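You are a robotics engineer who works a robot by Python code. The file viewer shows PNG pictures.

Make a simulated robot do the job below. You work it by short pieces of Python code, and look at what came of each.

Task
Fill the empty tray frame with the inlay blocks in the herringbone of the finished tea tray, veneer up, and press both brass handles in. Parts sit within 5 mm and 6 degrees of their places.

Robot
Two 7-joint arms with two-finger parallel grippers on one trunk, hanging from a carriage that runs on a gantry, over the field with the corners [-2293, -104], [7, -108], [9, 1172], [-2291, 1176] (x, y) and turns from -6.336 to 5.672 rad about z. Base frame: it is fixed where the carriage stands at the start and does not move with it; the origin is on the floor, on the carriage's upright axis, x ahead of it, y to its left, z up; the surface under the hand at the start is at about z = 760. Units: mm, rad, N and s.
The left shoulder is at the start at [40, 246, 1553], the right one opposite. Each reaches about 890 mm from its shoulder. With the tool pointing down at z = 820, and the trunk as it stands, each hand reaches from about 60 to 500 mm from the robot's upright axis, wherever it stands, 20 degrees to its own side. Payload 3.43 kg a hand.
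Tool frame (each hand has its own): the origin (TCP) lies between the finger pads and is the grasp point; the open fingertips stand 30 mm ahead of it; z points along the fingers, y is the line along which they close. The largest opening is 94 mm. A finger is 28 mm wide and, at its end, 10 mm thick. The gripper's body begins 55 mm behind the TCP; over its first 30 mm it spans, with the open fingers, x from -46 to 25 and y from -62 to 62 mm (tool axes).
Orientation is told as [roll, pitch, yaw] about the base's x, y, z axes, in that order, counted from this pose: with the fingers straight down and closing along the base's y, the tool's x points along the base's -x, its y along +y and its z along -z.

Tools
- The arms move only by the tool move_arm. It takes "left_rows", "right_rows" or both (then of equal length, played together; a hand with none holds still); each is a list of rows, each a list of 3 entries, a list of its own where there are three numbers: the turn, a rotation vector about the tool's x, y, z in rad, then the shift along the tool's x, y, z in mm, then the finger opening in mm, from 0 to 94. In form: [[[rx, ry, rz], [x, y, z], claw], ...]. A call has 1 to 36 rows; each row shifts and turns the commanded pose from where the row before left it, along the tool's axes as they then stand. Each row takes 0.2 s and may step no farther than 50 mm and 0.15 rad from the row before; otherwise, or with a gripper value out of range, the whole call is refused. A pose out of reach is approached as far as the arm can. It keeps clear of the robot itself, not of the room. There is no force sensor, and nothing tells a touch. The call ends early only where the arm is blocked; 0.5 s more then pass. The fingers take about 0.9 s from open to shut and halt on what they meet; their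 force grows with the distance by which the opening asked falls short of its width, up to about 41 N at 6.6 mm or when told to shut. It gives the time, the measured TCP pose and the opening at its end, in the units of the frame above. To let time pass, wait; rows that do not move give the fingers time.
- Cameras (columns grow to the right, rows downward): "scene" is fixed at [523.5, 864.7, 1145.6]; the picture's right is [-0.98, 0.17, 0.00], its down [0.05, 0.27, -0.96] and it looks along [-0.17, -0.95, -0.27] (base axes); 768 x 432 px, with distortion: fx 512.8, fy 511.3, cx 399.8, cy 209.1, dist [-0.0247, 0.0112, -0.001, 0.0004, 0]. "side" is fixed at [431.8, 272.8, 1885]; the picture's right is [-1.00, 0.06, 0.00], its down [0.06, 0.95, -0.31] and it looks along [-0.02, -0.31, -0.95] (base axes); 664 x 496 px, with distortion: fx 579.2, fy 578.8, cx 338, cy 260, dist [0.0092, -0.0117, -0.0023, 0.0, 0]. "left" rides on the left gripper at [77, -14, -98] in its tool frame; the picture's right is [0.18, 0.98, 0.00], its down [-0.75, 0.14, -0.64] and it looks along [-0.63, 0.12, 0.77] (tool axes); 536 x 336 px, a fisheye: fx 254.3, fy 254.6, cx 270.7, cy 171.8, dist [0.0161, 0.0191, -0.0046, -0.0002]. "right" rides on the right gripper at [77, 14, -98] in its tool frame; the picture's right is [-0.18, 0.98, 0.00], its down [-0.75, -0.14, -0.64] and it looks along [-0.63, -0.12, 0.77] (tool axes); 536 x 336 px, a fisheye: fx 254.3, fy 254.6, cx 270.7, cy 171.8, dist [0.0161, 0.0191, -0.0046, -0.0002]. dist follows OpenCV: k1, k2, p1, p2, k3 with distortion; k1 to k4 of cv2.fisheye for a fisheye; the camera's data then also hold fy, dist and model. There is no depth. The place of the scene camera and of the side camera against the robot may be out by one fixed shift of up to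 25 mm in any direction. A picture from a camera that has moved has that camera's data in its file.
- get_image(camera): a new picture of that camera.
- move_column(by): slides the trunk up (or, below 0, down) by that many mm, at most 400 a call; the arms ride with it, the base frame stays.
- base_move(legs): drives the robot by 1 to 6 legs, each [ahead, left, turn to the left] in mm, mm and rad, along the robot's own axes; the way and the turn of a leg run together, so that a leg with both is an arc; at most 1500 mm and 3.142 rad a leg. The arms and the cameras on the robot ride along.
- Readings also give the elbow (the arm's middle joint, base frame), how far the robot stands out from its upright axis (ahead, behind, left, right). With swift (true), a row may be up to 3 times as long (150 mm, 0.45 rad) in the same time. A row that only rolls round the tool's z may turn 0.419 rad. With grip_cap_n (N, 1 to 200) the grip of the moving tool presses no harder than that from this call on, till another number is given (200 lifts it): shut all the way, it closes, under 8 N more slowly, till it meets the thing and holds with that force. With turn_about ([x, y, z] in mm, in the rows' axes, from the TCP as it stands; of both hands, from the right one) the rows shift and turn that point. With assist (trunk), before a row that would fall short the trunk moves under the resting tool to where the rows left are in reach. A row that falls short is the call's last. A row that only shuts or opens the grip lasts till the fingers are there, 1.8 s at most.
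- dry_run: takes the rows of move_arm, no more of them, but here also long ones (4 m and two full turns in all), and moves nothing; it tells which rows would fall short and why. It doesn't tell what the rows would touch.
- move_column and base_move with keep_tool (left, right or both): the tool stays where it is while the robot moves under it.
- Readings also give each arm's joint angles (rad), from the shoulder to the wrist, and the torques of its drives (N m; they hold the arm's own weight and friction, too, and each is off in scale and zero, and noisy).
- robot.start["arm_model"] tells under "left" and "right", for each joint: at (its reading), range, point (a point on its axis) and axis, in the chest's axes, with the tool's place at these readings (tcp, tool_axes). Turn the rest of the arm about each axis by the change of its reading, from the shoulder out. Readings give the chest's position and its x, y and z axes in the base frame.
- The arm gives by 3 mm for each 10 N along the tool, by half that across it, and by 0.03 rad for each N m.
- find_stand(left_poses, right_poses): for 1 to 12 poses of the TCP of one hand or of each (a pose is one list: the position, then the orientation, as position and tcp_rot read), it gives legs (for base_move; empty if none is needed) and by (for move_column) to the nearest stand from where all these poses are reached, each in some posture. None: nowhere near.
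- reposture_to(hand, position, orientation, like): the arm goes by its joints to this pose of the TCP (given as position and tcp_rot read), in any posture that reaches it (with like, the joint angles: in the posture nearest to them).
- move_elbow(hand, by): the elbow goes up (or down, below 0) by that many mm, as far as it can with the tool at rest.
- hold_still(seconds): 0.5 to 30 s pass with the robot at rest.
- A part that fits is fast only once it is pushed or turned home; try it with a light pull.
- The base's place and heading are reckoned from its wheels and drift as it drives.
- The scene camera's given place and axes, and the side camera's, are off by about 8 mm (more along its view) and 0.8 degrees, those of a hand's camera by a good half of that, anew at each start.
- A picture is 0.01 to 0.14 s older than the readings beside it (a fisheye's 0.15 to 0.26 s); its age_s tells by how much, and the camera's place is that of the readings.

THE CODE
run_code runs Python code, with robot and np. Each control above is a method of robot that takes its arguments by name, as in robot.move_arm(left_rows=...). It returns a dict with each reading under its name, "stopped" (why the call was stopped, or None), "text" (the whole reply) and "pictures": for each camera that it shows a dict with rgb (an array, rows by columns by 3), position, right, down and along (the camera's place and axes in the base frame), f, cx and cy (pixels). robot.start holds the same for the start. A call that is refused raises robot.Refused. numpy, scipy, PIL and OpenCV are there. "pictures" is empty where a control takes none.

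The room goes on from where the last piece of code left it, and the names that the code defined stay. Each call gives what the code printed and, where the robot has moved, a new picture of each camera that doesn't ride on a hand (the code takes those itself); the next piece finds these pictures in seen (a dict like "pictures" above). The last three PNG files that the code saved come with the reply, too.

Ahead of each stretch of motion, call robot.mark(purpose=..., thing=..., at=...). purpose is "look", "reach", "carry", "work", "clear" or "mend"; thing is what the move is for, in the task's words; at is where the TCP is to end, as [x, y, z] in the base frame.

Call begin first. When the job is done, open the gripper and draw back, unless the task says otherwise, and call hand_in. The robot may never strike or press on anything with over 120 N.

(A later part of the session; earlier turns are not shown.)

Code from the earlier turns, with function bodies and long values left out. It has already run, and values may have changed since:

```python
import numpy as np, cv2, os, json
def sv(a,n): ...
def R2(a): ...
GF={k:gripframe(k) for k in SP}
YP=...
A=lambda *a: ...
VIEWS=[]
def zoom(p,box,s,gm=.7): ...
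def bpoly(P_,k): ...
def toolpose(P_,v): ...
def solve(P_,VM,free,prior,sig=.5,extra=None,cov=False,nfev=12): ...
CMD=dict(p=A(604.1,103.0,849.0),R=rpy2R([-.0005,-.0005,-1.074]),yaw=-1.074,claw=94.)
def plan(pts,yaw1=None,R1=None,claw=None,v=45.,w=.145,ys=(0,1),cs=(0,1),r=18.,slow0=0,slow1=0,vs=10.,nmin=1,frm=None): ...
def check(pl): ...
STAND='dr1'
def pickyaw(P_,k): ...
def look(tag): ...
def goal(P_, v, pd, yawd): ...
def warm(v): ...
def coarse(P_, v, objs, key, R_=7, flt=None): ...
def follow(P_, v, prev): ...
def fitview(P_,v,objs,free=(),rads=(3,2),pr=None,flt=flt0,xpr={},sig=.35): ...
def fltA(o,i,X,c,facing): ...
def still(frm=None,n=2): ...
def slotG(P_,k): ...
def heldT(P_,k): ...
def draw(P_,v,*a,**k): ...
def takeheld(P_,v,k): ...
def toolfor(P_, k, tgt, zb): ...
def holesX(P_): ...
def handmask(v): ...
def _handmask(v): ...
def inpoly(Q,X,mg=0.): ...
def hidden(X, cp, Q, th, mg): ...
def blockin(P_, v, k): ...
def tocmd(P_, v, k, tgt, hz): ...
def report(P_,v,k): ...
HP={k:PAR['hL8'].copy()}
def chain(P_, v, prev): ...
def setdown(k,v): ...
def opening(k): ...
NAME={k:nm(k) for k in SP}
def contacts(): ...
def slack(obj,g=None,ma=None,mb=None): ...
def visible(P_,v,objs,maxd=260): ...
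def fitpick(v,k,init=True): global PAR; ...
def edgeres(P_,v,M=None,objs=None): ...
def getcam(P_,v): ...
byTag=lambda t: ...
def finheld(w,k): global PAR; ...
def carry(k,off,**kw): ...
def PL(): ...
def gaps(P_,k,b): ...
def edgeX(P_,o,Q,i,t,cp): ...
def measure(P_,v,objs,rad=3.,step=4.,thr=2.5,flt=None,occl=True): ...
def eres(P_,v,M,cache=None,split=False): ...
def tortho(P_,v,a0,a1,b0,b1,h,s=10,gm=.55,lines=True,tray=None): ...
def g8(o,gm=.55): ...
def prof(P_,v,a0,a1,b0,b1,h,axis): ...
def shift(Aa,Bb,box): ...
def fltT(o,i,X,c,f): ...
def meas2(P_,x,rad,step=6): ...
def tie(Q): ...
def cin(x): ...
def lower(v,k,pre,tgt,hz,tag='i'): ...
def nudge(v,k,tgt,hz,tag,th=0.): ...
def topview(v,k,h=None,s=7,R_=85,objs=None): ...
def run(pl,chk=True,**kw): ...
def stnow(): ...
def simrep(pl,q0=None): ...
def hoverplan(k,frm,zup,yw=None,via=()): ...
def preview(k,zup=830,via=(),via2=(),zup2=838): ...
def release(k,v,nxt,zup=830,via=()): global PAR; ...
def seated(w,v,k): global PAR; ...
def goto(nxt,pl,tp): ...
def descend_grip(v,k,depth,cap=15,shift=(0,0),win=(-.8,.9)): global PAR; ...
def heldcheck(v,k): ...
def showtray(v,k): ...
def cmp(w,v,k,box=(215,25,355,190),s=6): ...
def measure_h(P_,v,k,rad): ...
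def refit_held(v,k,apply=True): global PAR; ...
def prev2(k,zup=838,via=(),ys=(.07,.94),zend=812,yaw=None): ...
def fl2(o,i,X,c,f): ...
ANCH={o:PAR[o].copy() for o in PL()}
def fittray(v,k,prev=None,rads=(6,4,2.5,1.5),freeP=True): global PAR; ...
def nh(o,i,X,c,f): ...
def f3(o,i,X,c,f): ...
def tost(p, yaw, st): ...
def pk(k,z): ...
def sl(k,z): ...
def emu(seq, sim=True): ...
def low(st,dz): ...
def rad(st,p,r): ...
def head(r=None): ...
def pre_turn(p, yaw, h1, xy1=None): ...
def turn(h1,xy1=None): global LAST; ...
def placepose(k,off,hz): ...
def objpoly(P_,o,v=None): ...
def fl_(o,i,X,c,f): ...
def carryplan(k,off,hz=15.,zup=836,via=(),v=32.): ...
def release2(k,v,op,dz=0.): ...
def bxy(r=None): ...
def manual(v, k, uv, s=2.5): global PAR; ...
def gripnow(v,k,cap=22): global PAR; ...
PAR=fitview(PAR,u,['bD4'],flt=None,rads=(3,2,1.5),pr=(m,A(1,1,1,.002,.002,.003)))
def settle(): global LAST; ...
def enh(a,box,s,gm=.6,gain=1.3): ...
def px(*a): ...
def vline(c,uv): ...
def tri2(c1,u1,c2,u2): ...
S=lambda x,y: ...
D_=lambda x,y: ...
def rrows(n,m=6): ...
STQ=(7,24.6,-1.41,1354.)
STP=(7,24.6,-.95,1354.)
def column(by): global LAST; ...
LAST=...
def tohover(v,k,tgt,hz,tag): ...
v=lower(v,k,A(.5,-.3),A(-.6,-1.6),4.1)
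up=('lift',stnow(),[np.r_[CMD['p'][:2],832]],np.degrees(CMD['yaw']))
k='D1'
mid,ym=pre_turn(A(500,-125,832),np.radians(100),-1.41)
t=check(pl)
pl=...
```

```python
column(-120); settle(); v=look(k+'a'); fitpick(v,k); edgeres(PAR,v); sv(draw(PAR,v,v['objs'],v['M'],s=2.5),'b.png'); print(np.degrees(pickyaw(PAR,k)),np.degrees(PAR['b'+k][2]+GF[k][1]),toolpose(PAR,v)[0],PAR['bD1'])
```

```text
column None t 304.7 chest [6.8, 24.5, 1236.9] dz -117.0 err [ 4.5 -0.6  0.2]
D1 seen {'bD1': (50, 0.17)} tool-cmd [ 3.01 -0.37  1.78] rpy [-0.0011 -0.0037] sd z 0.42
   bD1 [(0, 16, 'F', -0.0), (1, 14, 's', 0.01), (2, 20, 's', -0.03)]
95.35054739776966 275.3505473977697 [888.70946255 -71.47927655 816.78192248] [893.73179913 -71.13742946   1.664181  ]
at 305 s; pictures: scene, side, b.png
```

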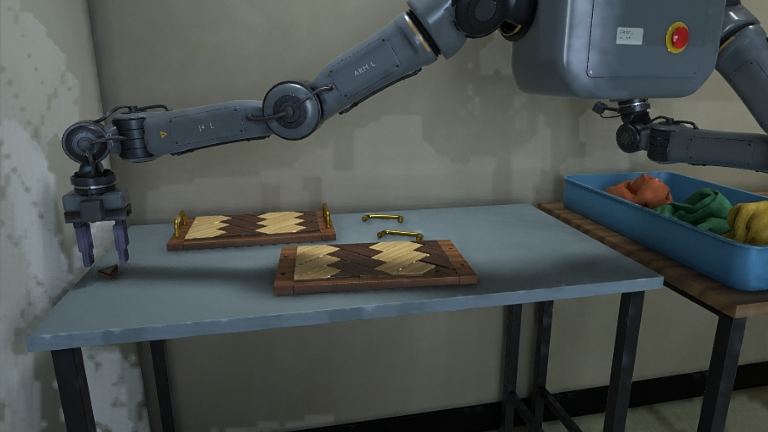

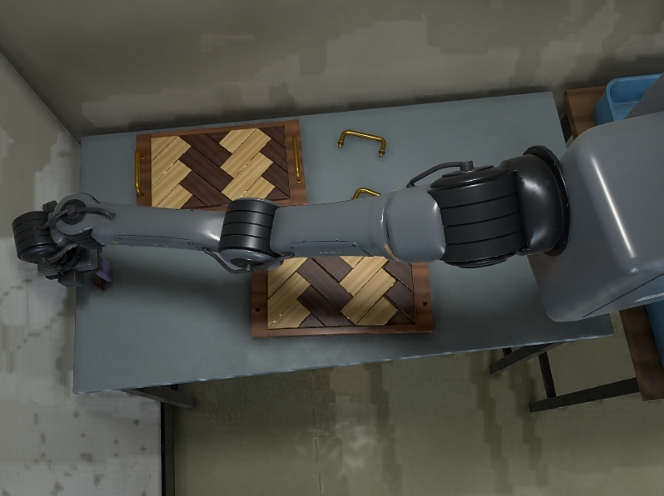

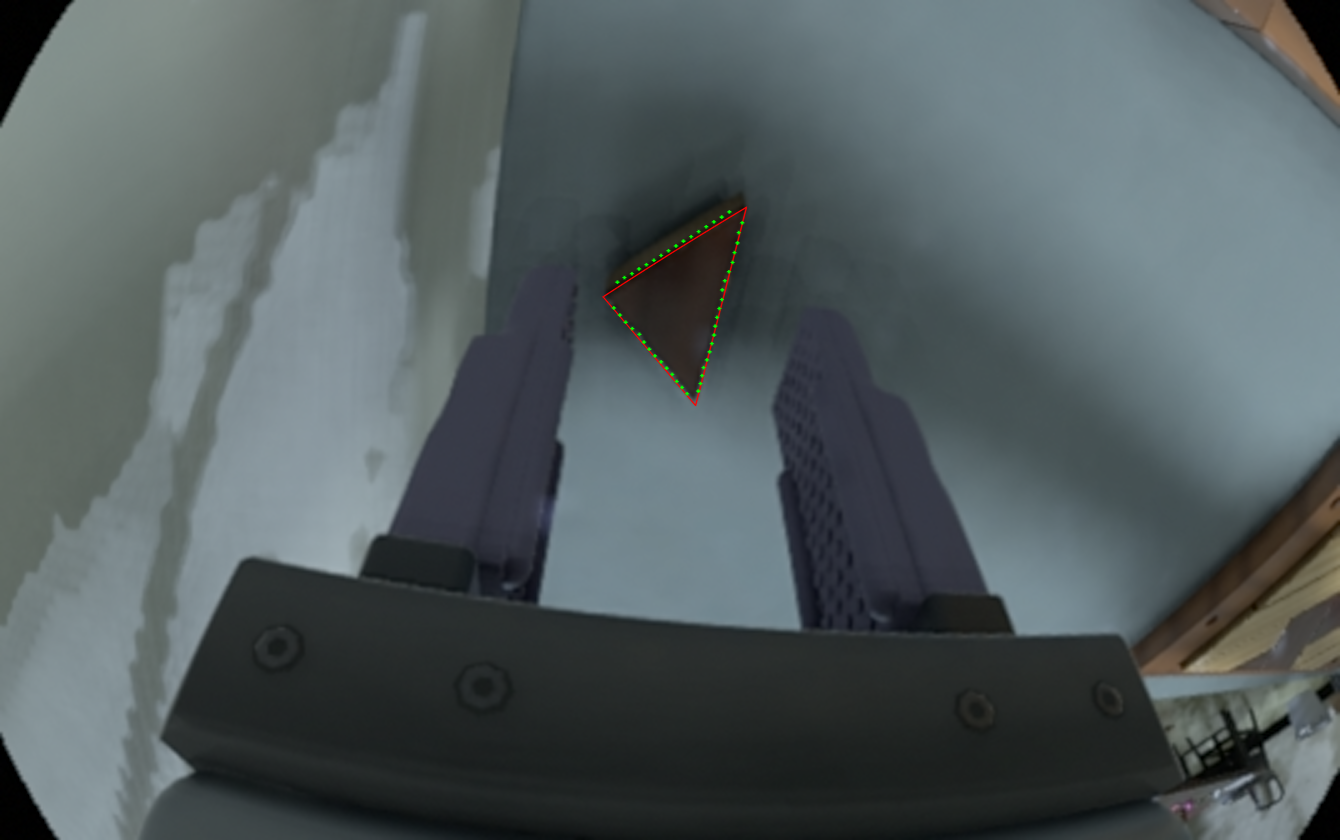

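```python
w=descend_grip(v,k,3.7,cap=20,shift=(0,2.),win=(-.9,1.1))
```

```text
move [  3.03   0.16 -16.68] -0.47
rows 7 t 306.7 cmd [888.2 -70.5 798.3] 94.9 err [ 5.8  2.  -0.8] [ 0.004 -0.001  0.006] w 46.2 q [0.508, 0.878, 1.016, 0.443, 0.398, -1.41, 1.445] chest z 1236.8
depth 2.89
rows 1 t 308.3 cmd [888.2 -70.5 798.3] 94.9 err [ 5.6  2.1 -0.9] [ 0.004 -0.001  0.004] w 25.6 q [0.508, 0.878, 1.016, 0.443, 0.398, -1.41, 1.442] chest z 1236.8
block moved [-0.348  0.167  0.009]
held D1 [-0.19 -0.31 27.14] depth 2.86
held [-0.197 -0.311 27.15  -0.    -0.     0.   ] depth 2.85
   hD1 [(0, 17, 'F', -0.01), (1, 12, 's', -0.01), (2, 4, 's', -0.02)]
at 308 s; pictures: scene, side, a.png
```

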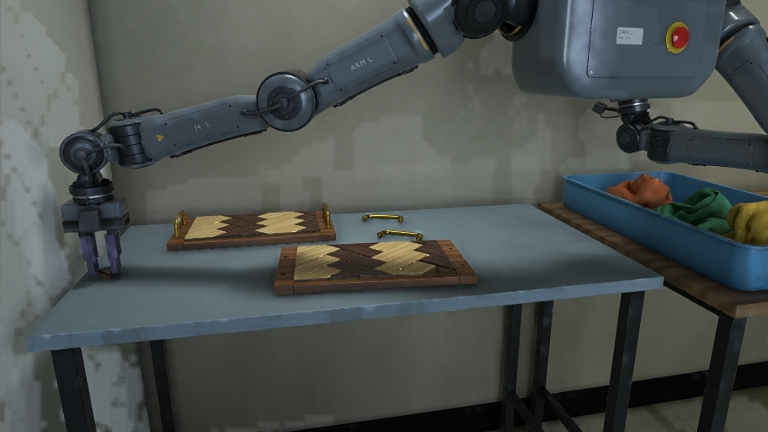

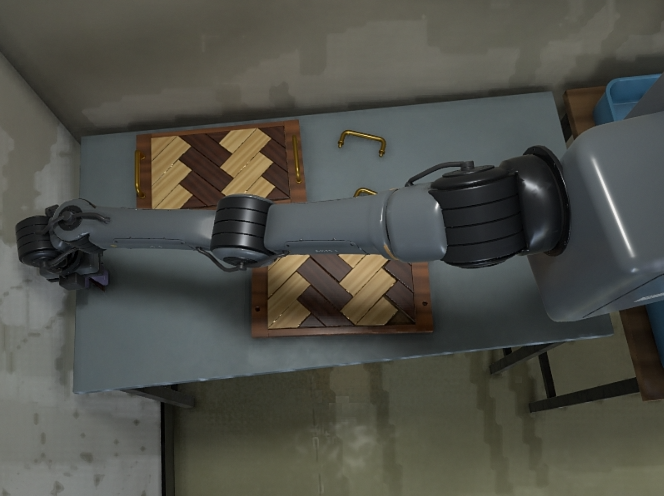

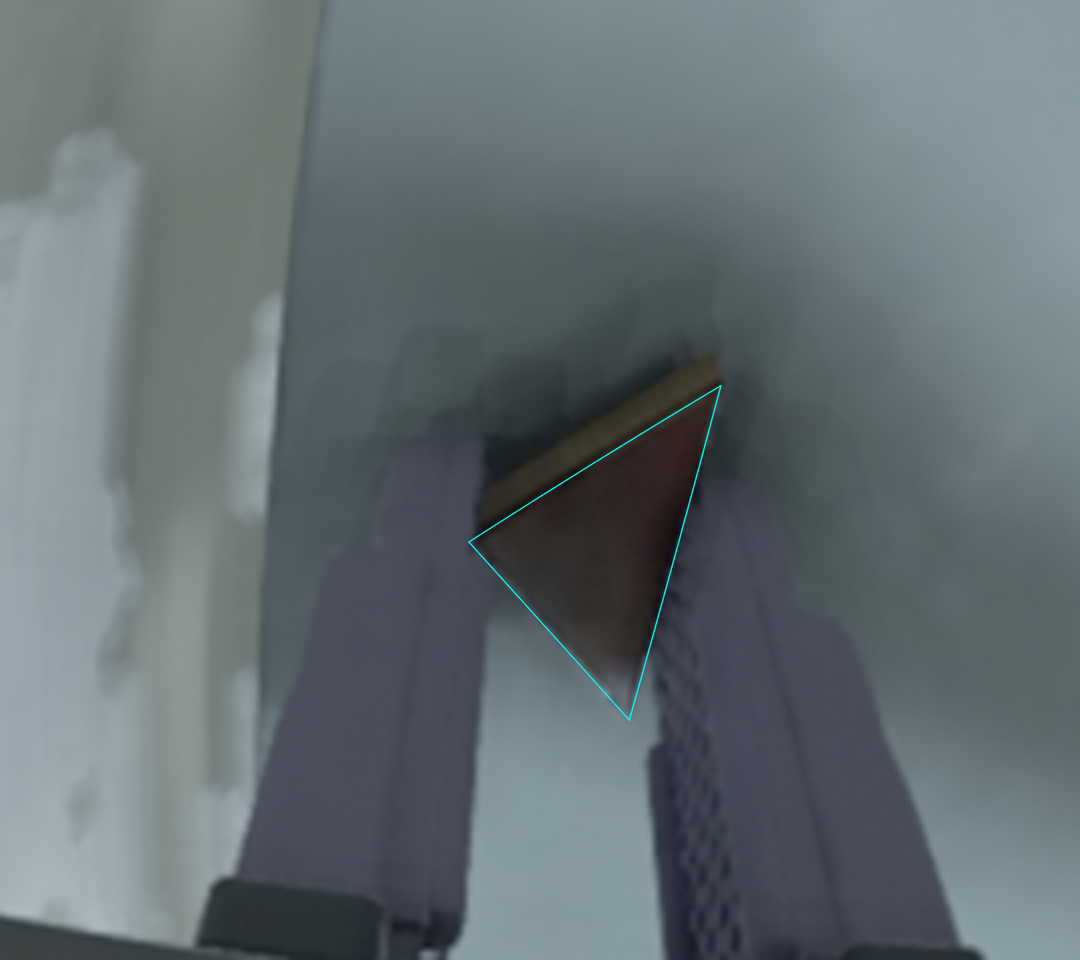

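```python
CMD['p']=CMD['p']+A(3.5,0,1.)
tp,yw=placepose(k,A(-.3,-.6),19.)
p_=np.r_[rad(stnow(),CMD['p'],590),828]
pl=plan([np.r_[CMD['p'][:2]-[1,0],824],p_],slow0=8,vs=7,v=22,r=14); t=check(pl); print(t,simrep(pl))
ok=False
if 'every row' in t:
    robot.mark(purpose='carry',thing=NAME[k],at=[float(x) for x in tp-[0,0,14]])
    run(pl,chk=False)
    if LAST['left_gripper_width']>24.5:
        LAST=robot.move_column(by=117.,keep_tool='left'); print(LAST['stopped'],np.array(LAST['left_position'])-CMD['p'],LAST['chest position'],LAST['left_gripper_width'],LAST['left_joint angles'])
        p1,y1=pre_turn(tp,yw,-.95); print(tp,np.degrees(yw),p1,np.degrees(y1))
        pl=plan([A(760,-85,834),A(400,-155,834),np.r_[p1[:2],833],p1],y1,ys=(.05,.97),slow1=3,vs=7,v=30,w=.125,r=[40,80,8]); t=check(pl); print(t,len(pl['ps']),simrep(pl))
        if 'every row' in t and LAST['left_gripper_width']>24.5:
            run(pl,chk=False)
            if LAST['left_gripper_width']>24.5:
                turn(-.95); settle(); print(LAST['left_gripper_width'])
                v=look(k+'h'); fittray(v,k); heldcheck(v,k); showtray(v,k)
```

```text
every row is in reach J1 0.25 J2 0.66 J3 1.01..1.02 J4 0.50..1.02 J5 0.43..0.66 J6 -1.74 J7 1.28..1.42 err 0 elbow r 489 end [ 0.25  0.66  1.01  1.02  0.66 -1.74  1.28]
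rows 6 t 310.0 cmd [839.2 -62.5 828. ] 94.9 err [ 0.3 -1.1 -1.2] [ 0.003 -0.001  0.002] w 25.6 q [0.257, 0.658, 1.004, 1.011, 0.66, -1.738, 1.281] chest z 1236.8
None [ 2.42420571 -1.6185889  -1.9       ] [6.8, 25.2, 1350.5] 25.6 [0.38, 0.67, 1.159, 0.604, 0.48, -1.328, 1.346]
[301.40324277  41.68007847 829.75131143] -1.984799542405924 [279.00475202 -88.67377492 829.75131143] -27.888027209017785
every row is in reach 23 J1 -0.85 J2 -0.20 J3 -0.02..1.15 J4 0.75..2.28 J5 0.12..0.61 J6 -1.70 J7 0.68..1.30 err 0 elbow r 206 end [-0.85 -0.01 -0.02  2.27  0.14 -1.42  0.79]
rows 22 t 317.1 cmd [279.  -88.7 829.8] -27.9 err [ 3.1 -3.1 -1.4] [0.005 0.003 0.001] w 26.0 q [-0.836, -0.021, -0.014, 2.264, 0.166, -1.431, 0.747] chest z 1350.4
base [5.6, 28.4, -0.953] -0.9581 t 318.9 stopped None cmd [301.6  39.5 829.8] -2.4 err [ 2.5 -1.6 -1.1] chest [6.7, 25.3, 1350.4]
26.0
D1h sd [0.31, 0.1948, 0.2239, 0.0018, 0.001, 0.0008]
   out [(0, 41, 's', 0.01), (2, 19, 's', -0.05)]
   pD8 [(3, 7, 's', 0.07)]
   pD5 [(2, 7, 's', 0.02)]
   pL4 [(0, 14, 's', 0.03)]
   pL3 [(0, 1, 's', -0.32), (3, 2, 'F', -0.41)]
   pL1 [(0, 7, 's', -0.03)]
   pD4 [(1, 18, 's', -0.02)]
   pD3 [(2, 1, 's', -0.05), (3, 1, 's', -0.02)]
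   pD2 [(3, 15, 's', -0.02)]
   placed {'pD8': [2.8, 0.75, 0.5], 'pD5': [1.5, -0.69, -0.02], 'pL4': [2.01, -0.93, 0.02], 'pL3': [3.51, 0.01, 0.65], 'pL1': [3.7, 1.04, -0.96], 'pD4': [-1.5, -0.4, 0.32], 'pD3': [-0.79, -1.89, -0.0], 'pD2': [-0.64, -3.44, -0.11]}
D1 off slot [ 4.12 -5.09] deg -0.22 h 17.81 tilt [ 0.0086 -0.0094] | tool-cmd [ 4.27 -2.67 -1.19]
   gaps {'-a': [6.26], '+b': [5.83, 6.04], 'D2': [2.95, 2.87], 'L1': [-4.23, -3.72]}
   hD1 [(0, 16, 'F', 1.53), (1, 11, 's', -1.73), (2, 4, 's', -0.57)]
at 319 s; pictures: scene, side, a.png
```

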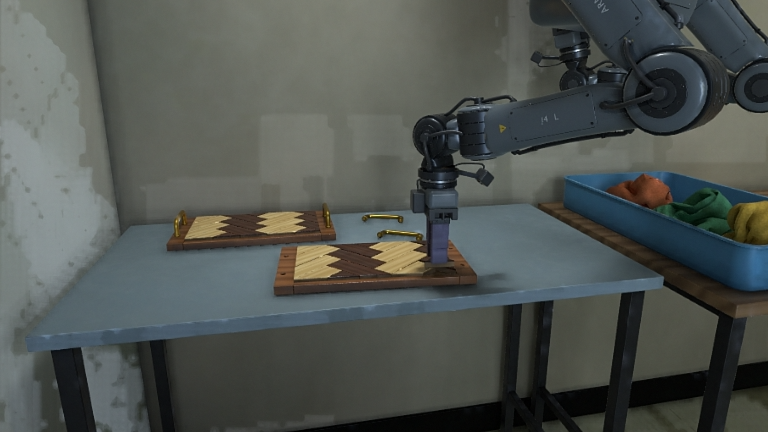

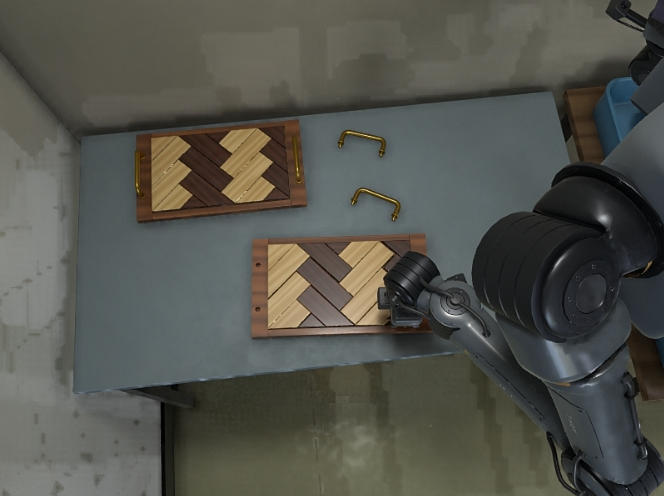

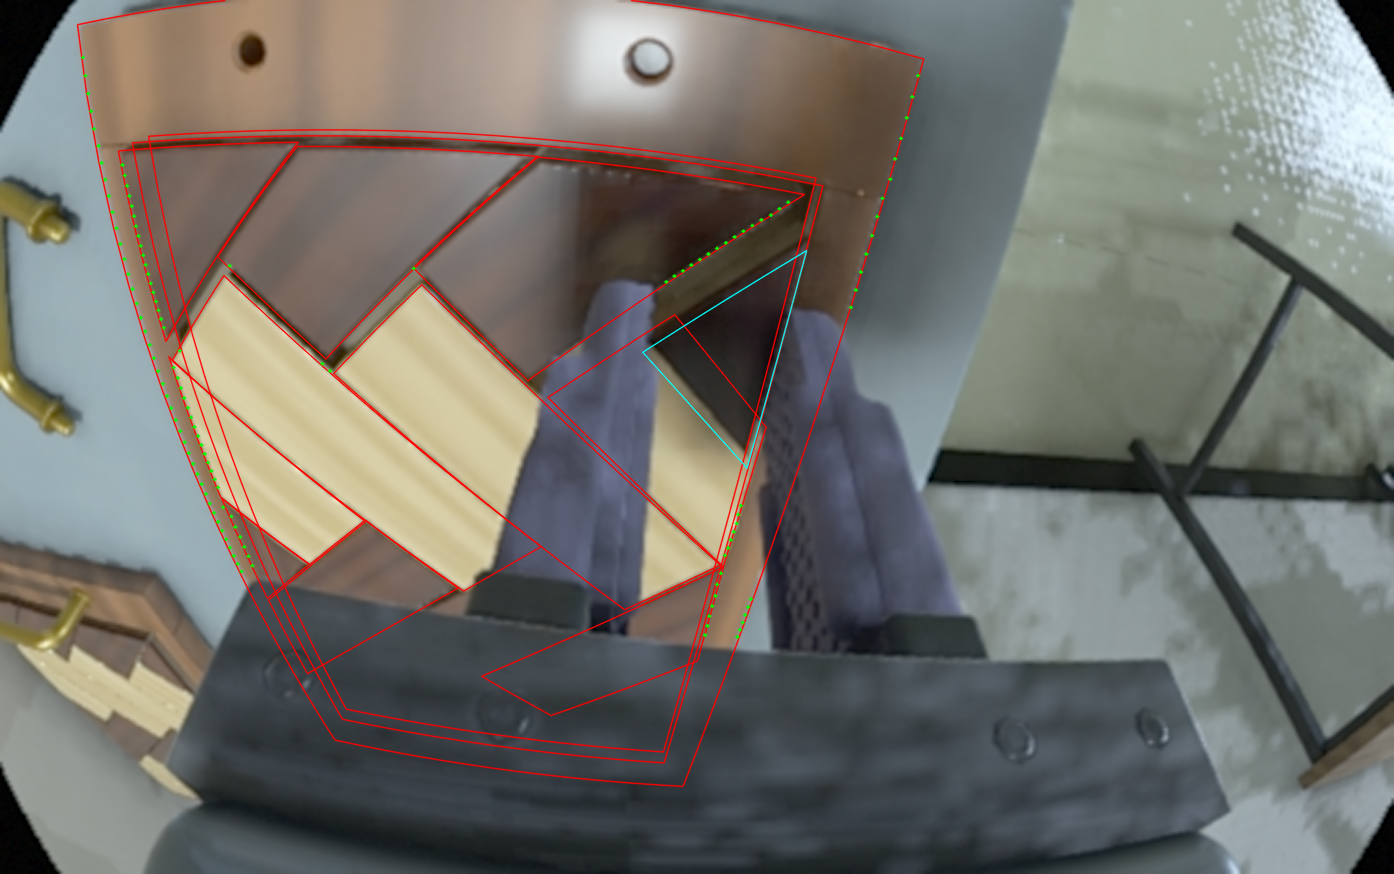

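```python
import inspect
sv(draw(PAR,v,['h'+k],None,s=5,box=(170,0,400,235),gm=.55),'a.png')
sv(draw(PAR,v,[],None,s=5,box=(170,0,400,235),gm=.55),'b.png')
```

```text
at 319 s; pictures: a.png, b.png
```

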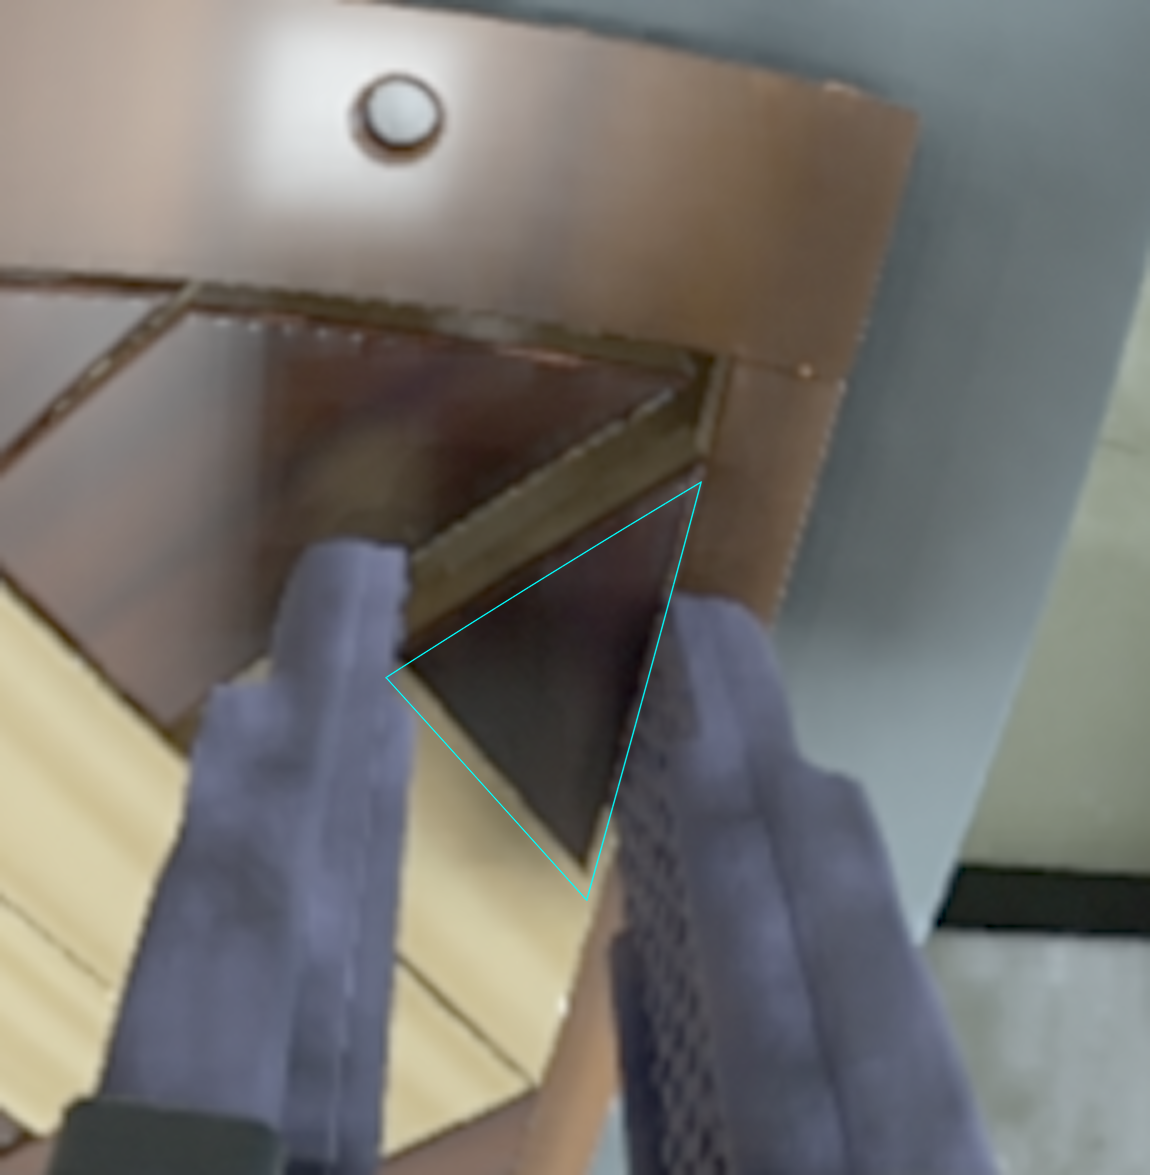

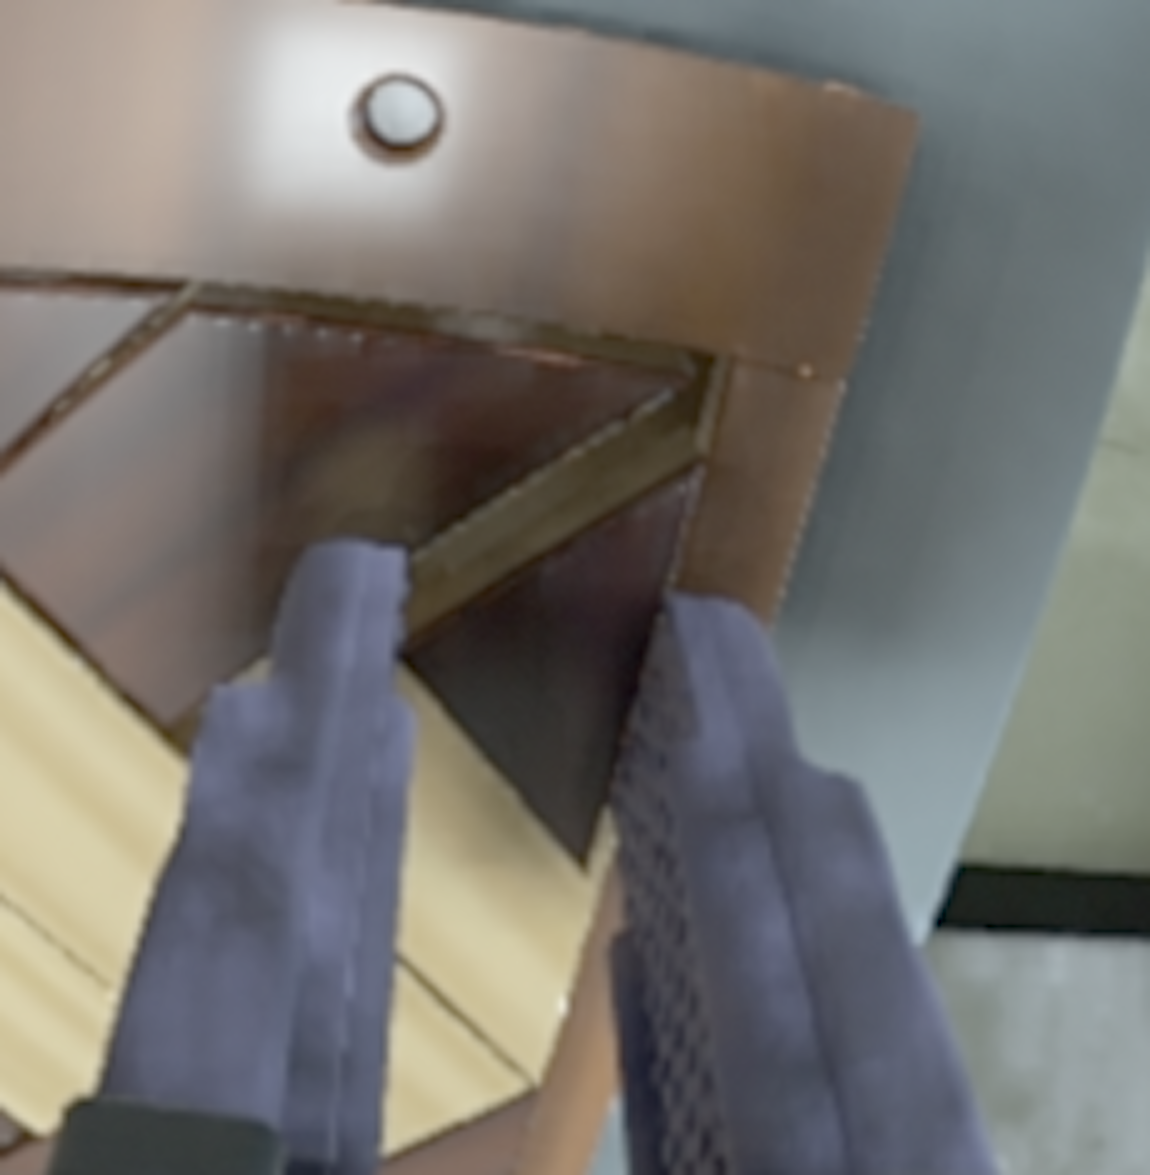

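```python
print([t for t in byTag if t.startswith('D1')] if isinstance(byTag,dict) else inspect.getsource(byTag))
Q=dict(PAR)
for rad in (6,4,2.5,1.5):
    M=measure_h(Q,v,k,rad); Q,sd=solve(Q,[(v,M)],['h'+k],{'h'+k:(HP[k],A(2,.4,1.5,.02,.03,.03))},sig=max(.5,rad/4),cov=True)
print((Q['h'+k]-HP[k]).round(3),sd); edgeres(Q,v,M); report(Q,v,k)
sv(draw(Q,v,['h'+k],M,s=7,box=(230,70,330,195),gm=.5),'b.png')
Q1=Q
```

```text
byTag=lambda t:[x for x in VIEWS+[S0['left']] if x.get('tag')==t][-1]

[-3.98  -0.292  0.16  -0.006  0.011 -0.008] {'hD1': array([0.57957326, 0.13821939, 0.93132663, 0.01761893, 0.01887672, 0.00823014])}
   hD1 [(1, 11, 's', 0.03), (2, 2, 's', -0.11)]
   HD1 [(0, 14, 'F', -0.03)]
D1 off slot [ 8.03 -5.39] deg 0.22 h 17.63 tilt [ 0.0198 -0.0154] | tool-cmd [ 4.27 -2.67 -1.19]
at 319 s; pictures: b.png
```

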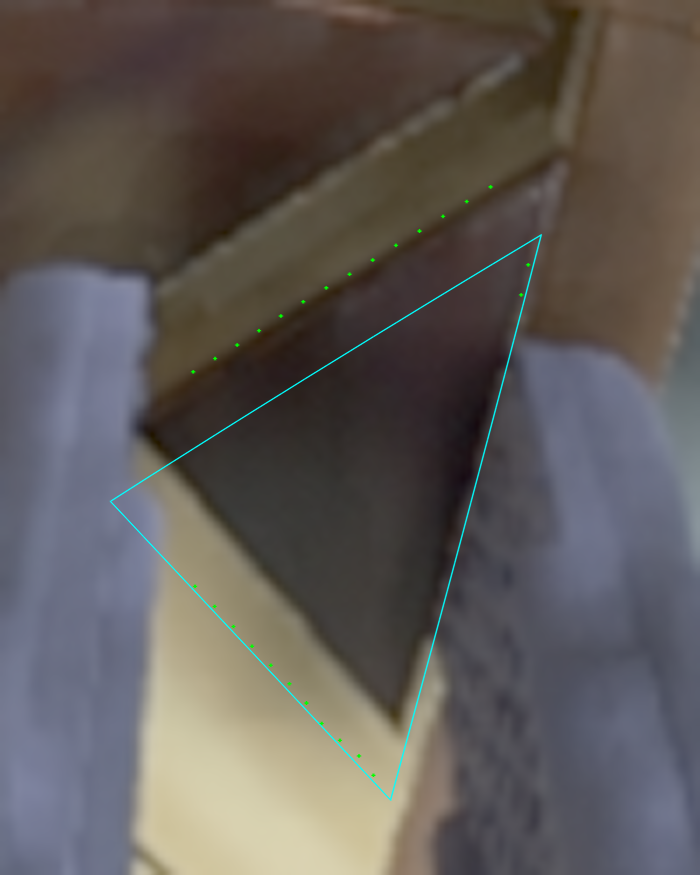

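```python
tags=[x['tag'] for x in VIEWS if x.get('tag','').startswith('D1')]; print(tags)
ims=[]
for t in tags[-3:]:
    w=byTag(t); ims.append(draw(PAR,w,['hD1'],None,s=6,box=(230,70,330,195),gm=.5))
sv(np.hstack(ims),'a.png')
sv(zoom(v,(230,70,330,195),9,.45),'b.png')
print(bpoly(PAR,'D1'), heldT(PAR,'D1'))
```

```text
['D1a', 'D1d0', 'D1g', 'D1h']
[[-27.15917623  13.65669476]
 [ -0.         -13.50248148]
 [ 27.15917623  13.65669476]] (array([-0.19665738, -0.31101627, 27.15030664]), array([[-0.99994748,  0.00947575, -0.00390367],
       [ 0.00948222,  0.9999537 , -0.00164112],
       [ 0.00388794, -0.00167805, -0.99999103]]))
at 319 s; pictures: a.png, b.png
```

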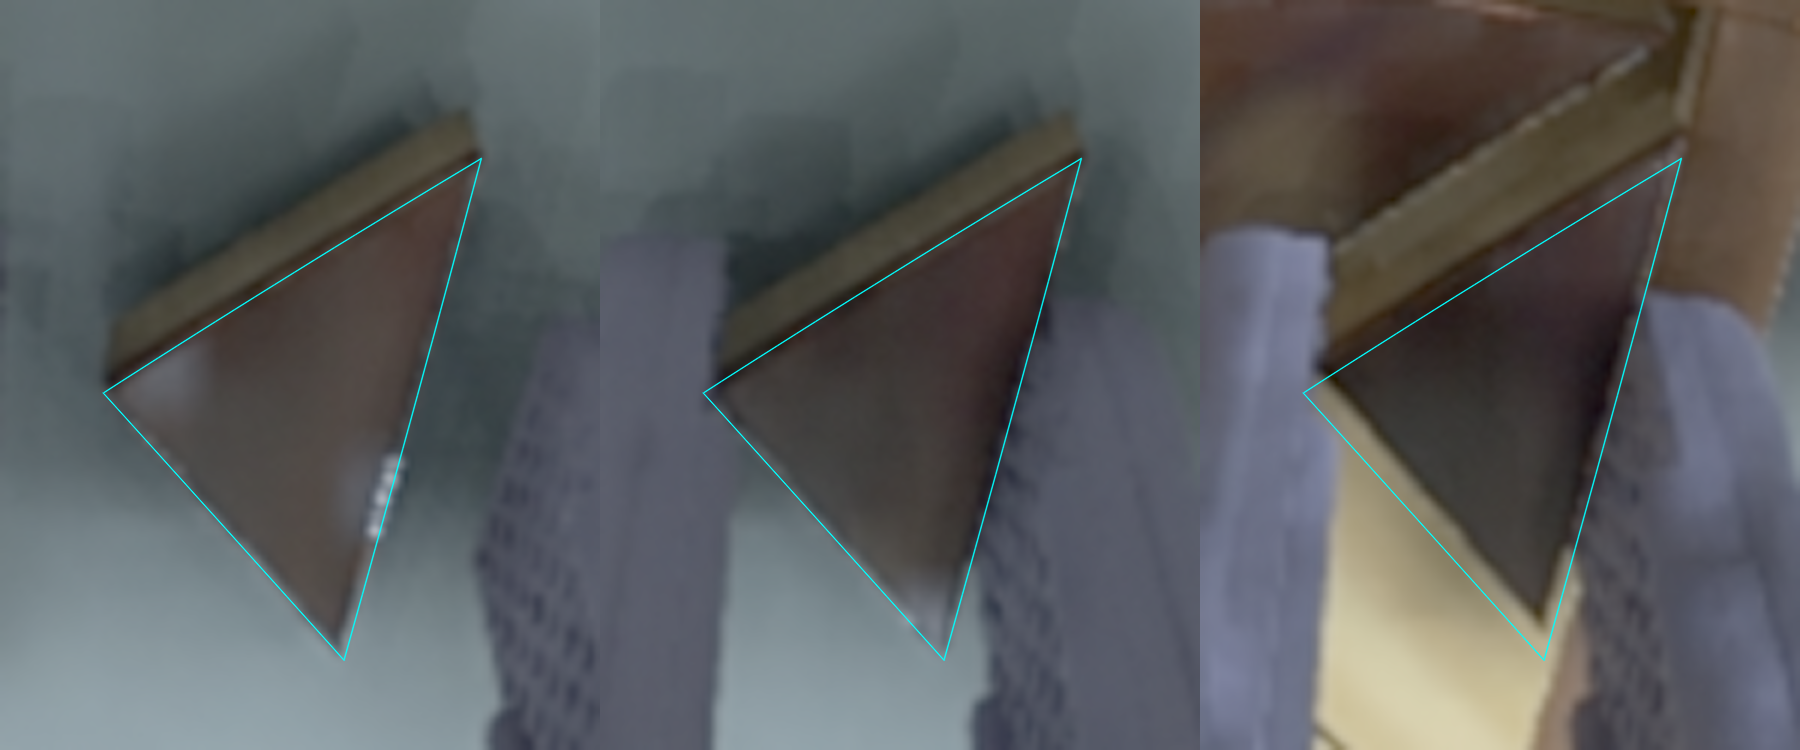

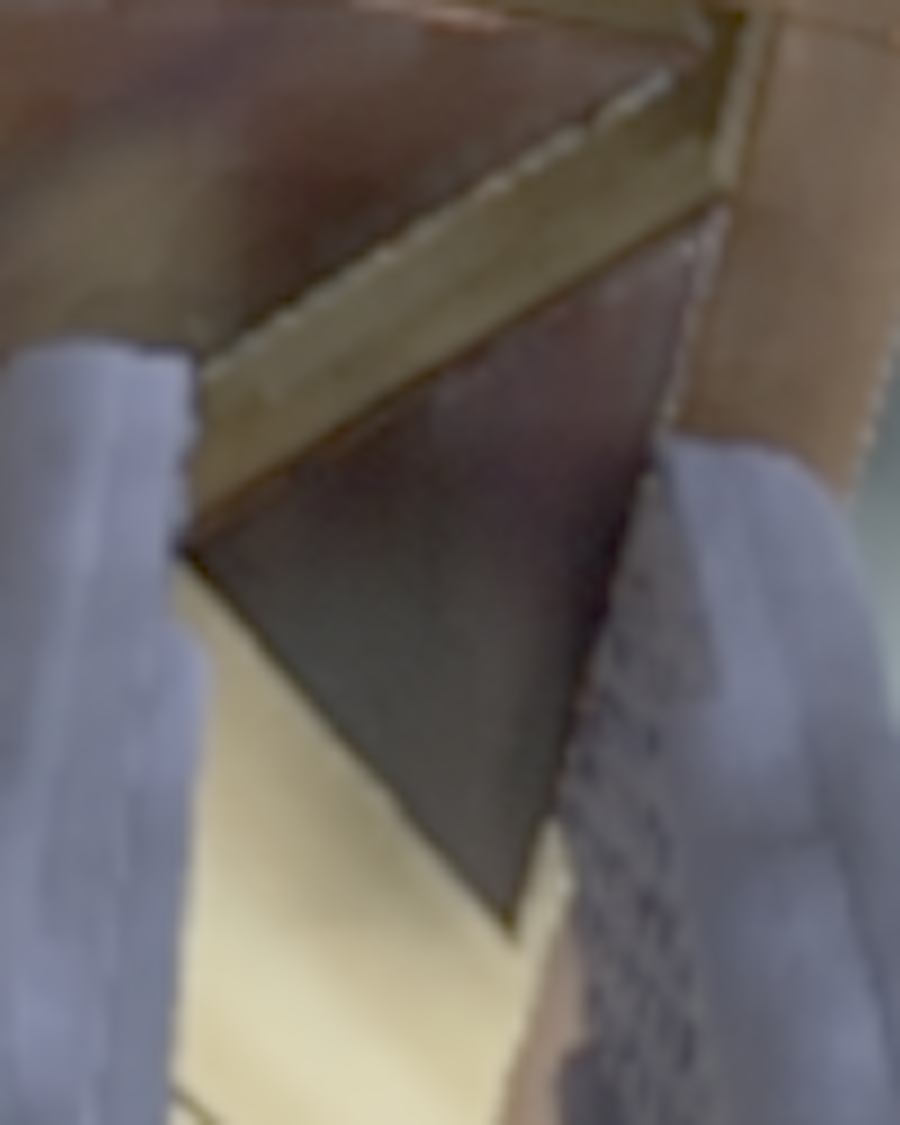

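```python
for init in ([2.3,0,0],[1.5,0,1.5],[.5,0,2.7]):
    Q=dict(PAR); Q['h'+k]=HP[k]+np.r_[init,0,0,0]
    for rad in (2.5,2,1.5):
        M=measure_h(Q,v,k,rad); Q,sd=solve(Q,[(v,M)],['h'+k],{'h'+k:(HP[k],A(2,.4,1.5,.03,.03,.03))},sig=max(.5,rad/4),cov=True)
    print((Q['h'+k]-HP[k]).round(3),sd['hD1'].round(3)); edgeres(Q,v,M); report(Q,v,k)
sv(draw(Q,v,['h'+k],M,s=7,box=(230,70,330,195),gm=.5),'b.png')
Q1=Q
# same measuring at the grip picture for comparison
w=byTag('D1g'); M=measure_h(PAR,w,k,2); edgeres(PAR,w,M)
```

```text
[ 1.725  0.272  0.948 -0.013 -0.001  0.007] [0.604 0.157 0.983 0.024 0.019 0.008]
   hD1 [(1, 13, 's', -0.0), (2, 4, 's', -0.36)]
   HD1 [(0, 10, 'F', -0.05)]
D1 off slot [ 2.4  -4.71] deg -0.62 h 16.87 tilt [ 0.0076 -0.0222] | tool-cmd [ 4.27 -2.67 -1.19]
[ 1.725  0.272  0.948 -0.013 -0.001  0.007] [0.604 0.157 0.983 0.024 0.019 0.008]
   hD1 [(1, 13, 's', -0.0), (2, 4, 's', -0.36)]
   HD1 [(0, 10, 'F', -0.05)]
D1 off slot [ 2.4  -4.71] deg -0.62 h 16.87 tilt [ 0.0076 -0.0222] | tool-cmd [ 4.27 -2.67 -1.19]
[ 0.925  0.117  2.337 -0.029 -0.009 -0.005] [0.602 0.157 0.981 0.024 0.022 0.009]
   hD1 [(1, 12, 's', -0.04), (2, 4, 's', -0.12)]
   HD1 [(0, 10, 'F', -0.04)]
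D1 off slot [ 3.24 -4.76] deg 0.07 h 15.48 tilt [-0.0011 -0.0383] | tool-cmd [ 4.27 -2.67 -1.19]
   hD1 [(1, 11, 's', -0.0), (2, 3, 's', -0.08)]
at 319 s; pictures: b.png
```

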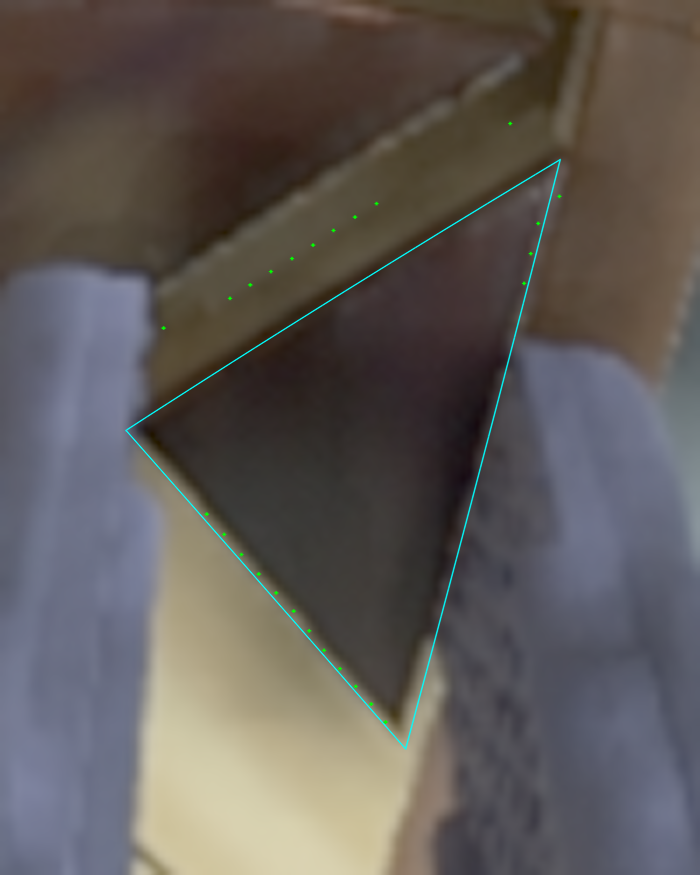

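```python
PAR['hD1']=HP[k]+A(1.3,.2,1.6,-.018,-.004,.002); HP0_D1=HP[k].copy(); HP[k]=PAR['hD1'].copy()
report(PAR,v,k)
tgt=A(-.6,-1.0)
robot.mark(purpose='carry',thing=NAME[k],at=[298.0,43.0,817.0])
v=nudge(v,k,tgt,14.3,'h2')
print(LAST['left']['opening'] if 'left' in LAST and isinstance(LAST['left'],dict) and 'opening' in LAST['left'] else [ (a,b) for a,b in LAST.items() if 'open' in a or 'claw' in a])
M=measure_h(PAR,v,k,2.5); edgeres(PAR,v,M)
sv(draw(PAR,v,['h'+k]+visible(PAR,v,PL()),M,s=5,box=(170,0,400,235),gm=.55),'a.png')
```

```text
D1 off slot [ 2.84 -4.75] deg -0.34 h 16.22 tilt [ 0.0043 -0.0274] | tool-cmd [ 4.27 -2.67 -1.19]
move [-3.34  3.84 -1.92] 0.34
rows 7 t 320.9 cmd [298.3  43.3 827.8] -2.1 err [ 4.1 -2.3 -1.2] [0.004 0.003 0.006] w 26.0 q [-0.846, -0.023, -0.016, 2.26, 0.169, -1.417, 0.752] chest z 1350.4
D1h2 sd [0.3286, 0.1839, 0.2273, 0.0018, 0.001, 0.0007]
   out [(0, 41, 's', 0.01), (2, 19, 's', -0.01)]
   pD8 [(3, 5, 's', 0.19)]
   pD5 [(2, 7, 's', 0.0)]
   pL4 [(0, 14, 's', 0.01)]
   pL3 [(0, 1, 's', -0.15), (3, 2, 'F', -0.28)]
   pL1 [(0, 11, 's', 0.0)]
   pD4 [(1, 18, 's', -0.01)]
   pD3 [(2, 1, 's', -0.11)]
   pD2 [(2, 1, 's', 1.52), (3, 13, 's', -0.03)]
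   placed {'pD8': [2.8, 0.53, 0.53], 'pD5': [1.5, -0.68, -0.0], 'pL4': [2.01, -0.94, 0.03], 'pL3': [3.4, 0.06, 0.61], 'pL1': [3.7, 0.92, -0.96], 'pD4': [-1.5, -0.39, 0.33], 'pD3': [-0.79, -1.81, -0.02], 'pD2': [-0.53, -3.44, -0.1]}
D1 off slot [-0.44 -1.5 ] deg 0.17 h 13.99 tilt [ 0.0054 -0.0271] | tool-cmd [ 4.45 -3.16 -1.5 ]
   gaps {'-a': [1.6], '+b': [2.27, 2.43], 'D2': [1.99, 2.17], 'L1': [1.55, 2.34]}
[]
   hD1 [(1, 13, 's', -0.04), (2, 4, 's', 0.01)]
   HD1 [(0, 12, 'F', -0.1)]
at 321 s; pictures: scene, side, a.png
```

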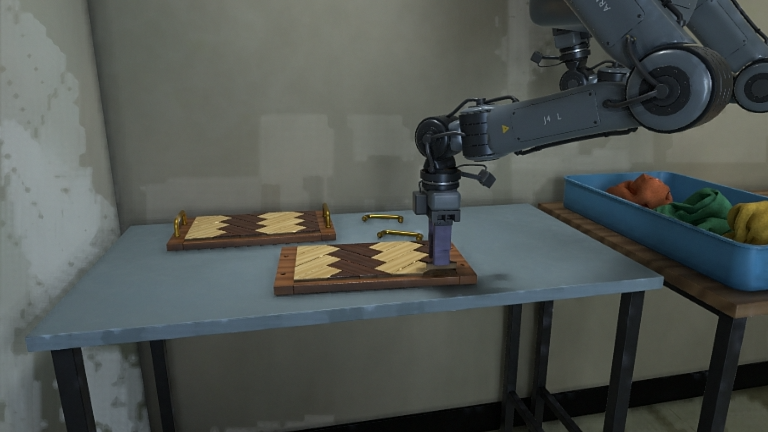

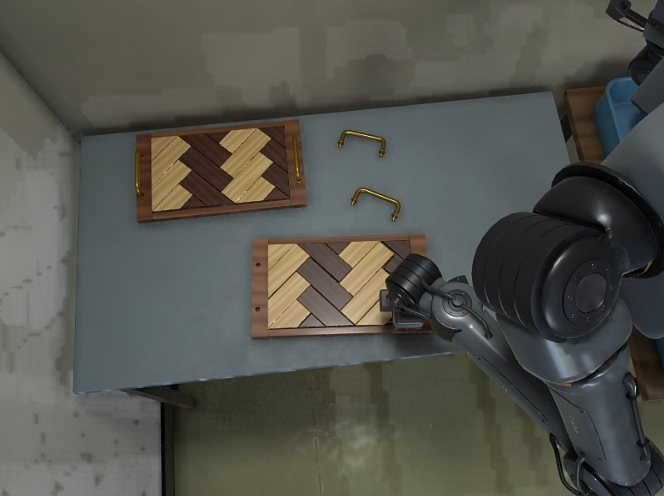

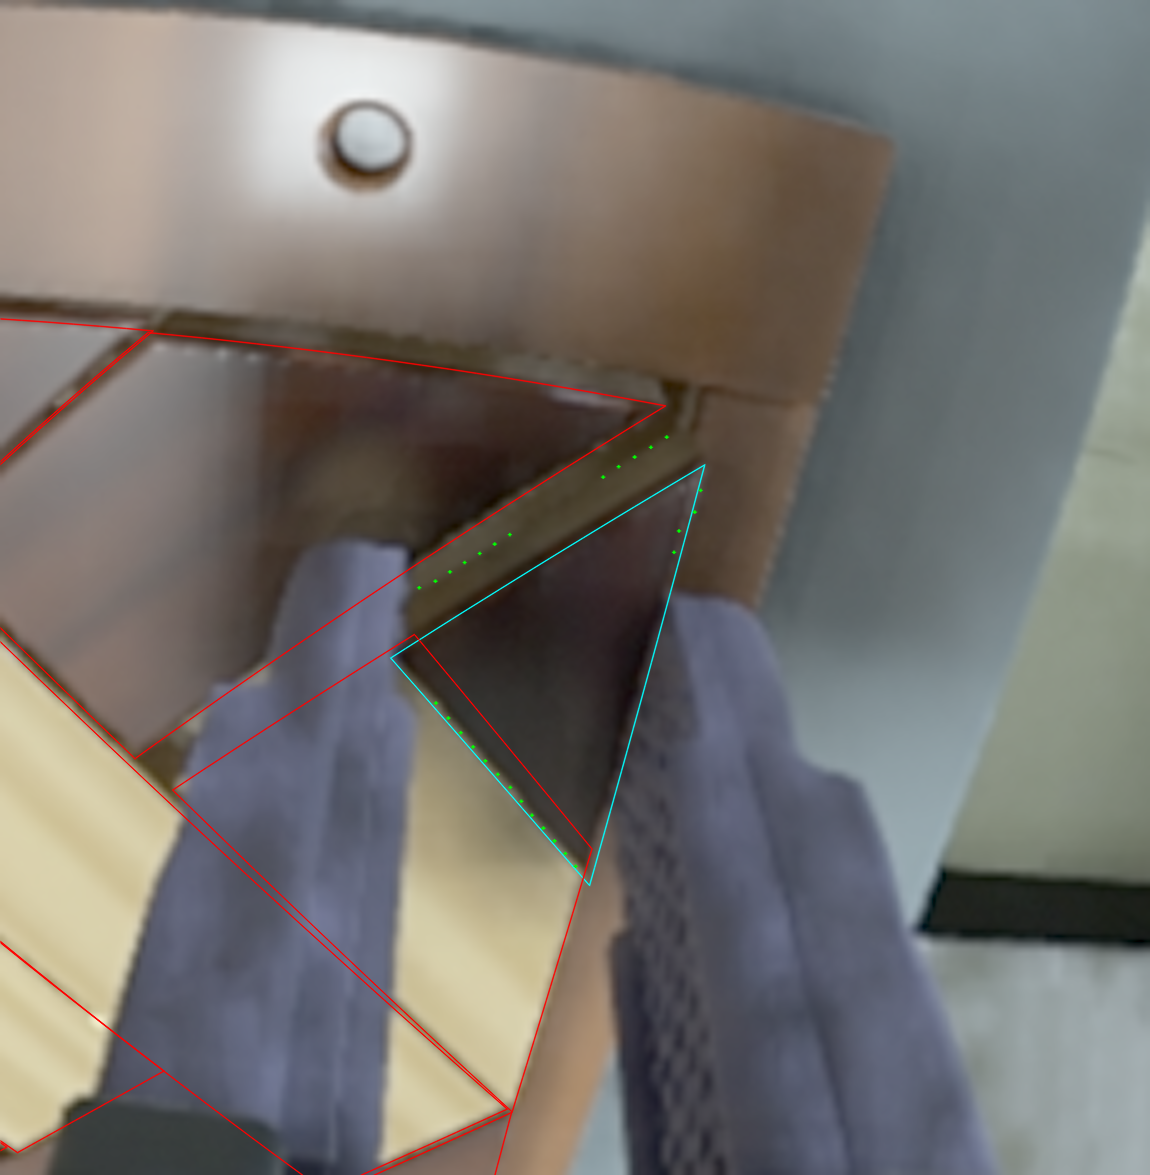

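```python
v=lower(v,k,A(-.6,-1.2),A(-.6,-1.2),1.9)
M=measure_h(PAR,v,k,2.5); edgeres(PAR,v,M)
sv(draw(PAR,v,['h'+k]+visible(PAR,v,PL()),M,s=5,box=(170,0,400,235),gm=.55),'a.png')
```

```text
move [ -0.15   0.3  -12.09] -0.17
rows 8 t 322.6 cmd [298.1  43.6 815.7] -2.3 err [ 3.  -2.7 -1.5] [ 0.004  0.005 -0.   ] w 26.0 q [-0.841, -0.037, -0.009, 2.225, 0.161, -1.388, 0.737] chest z 1350.4
D1i sd [0.2895, 0.1554, 0.2065, 0.0016, 0.001, 0.0009]
   out [(0, 40, 's', -0.01), (2, 15, 's', 0.02)]
   pD5 [(2, 5, 's', -0.04)]
   pL4 [(0, 14, 's', 0.05)]
   pL3 [(0, 1, 's', -0.14), (3, 1, 'F', -0.39)]
   pL2 [(2, 5, 's', 0.04), (3, 1, 'F', -0.24)]
   pL1 [(0, 11, 's', -0.03)]
   pD4 [(1, 19, 's', -0.02)]
   pD3 [(2, 1, 's', -0.49), (3, 1, 's', -0.04)]
   pD2 [(2, 1, 's', 1.24), (3, 12, 's', 0.01)]
   placed {'pD5': [1.5, -0.61, -0.03], 'pL4': [2.01, -0.93, -0.0], 'pL3': [3.36, 0.11, 0.6], 'pL2': [3.02, -0.9, 0.11], 'pL1': [3.7, 1.07, -1.06], 'pD4': [-1.5, -0.35, 0.33], 'pD3': [-0.9, -1.85, -0.01], 'pD2': [-0.49, -3.43, -0.21]}
D1 off slot [-1.56 -0.85] deg -0.34 h 2.18 tilt [ 0.0052 -0.0258] | tool-cmd [ 3.5  -2.75 -1.22]
   gaps {'-a': [0.61], '+b': [1.54, 1.86], 'D2': [1.78, 1.69], 'L1': [2.74, 3.24]}
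   hD1 [(1, 13, 's', 0.28), (2, 4, 's', 0.28)]
at 323 s; pictures: scene, side, a.png
```

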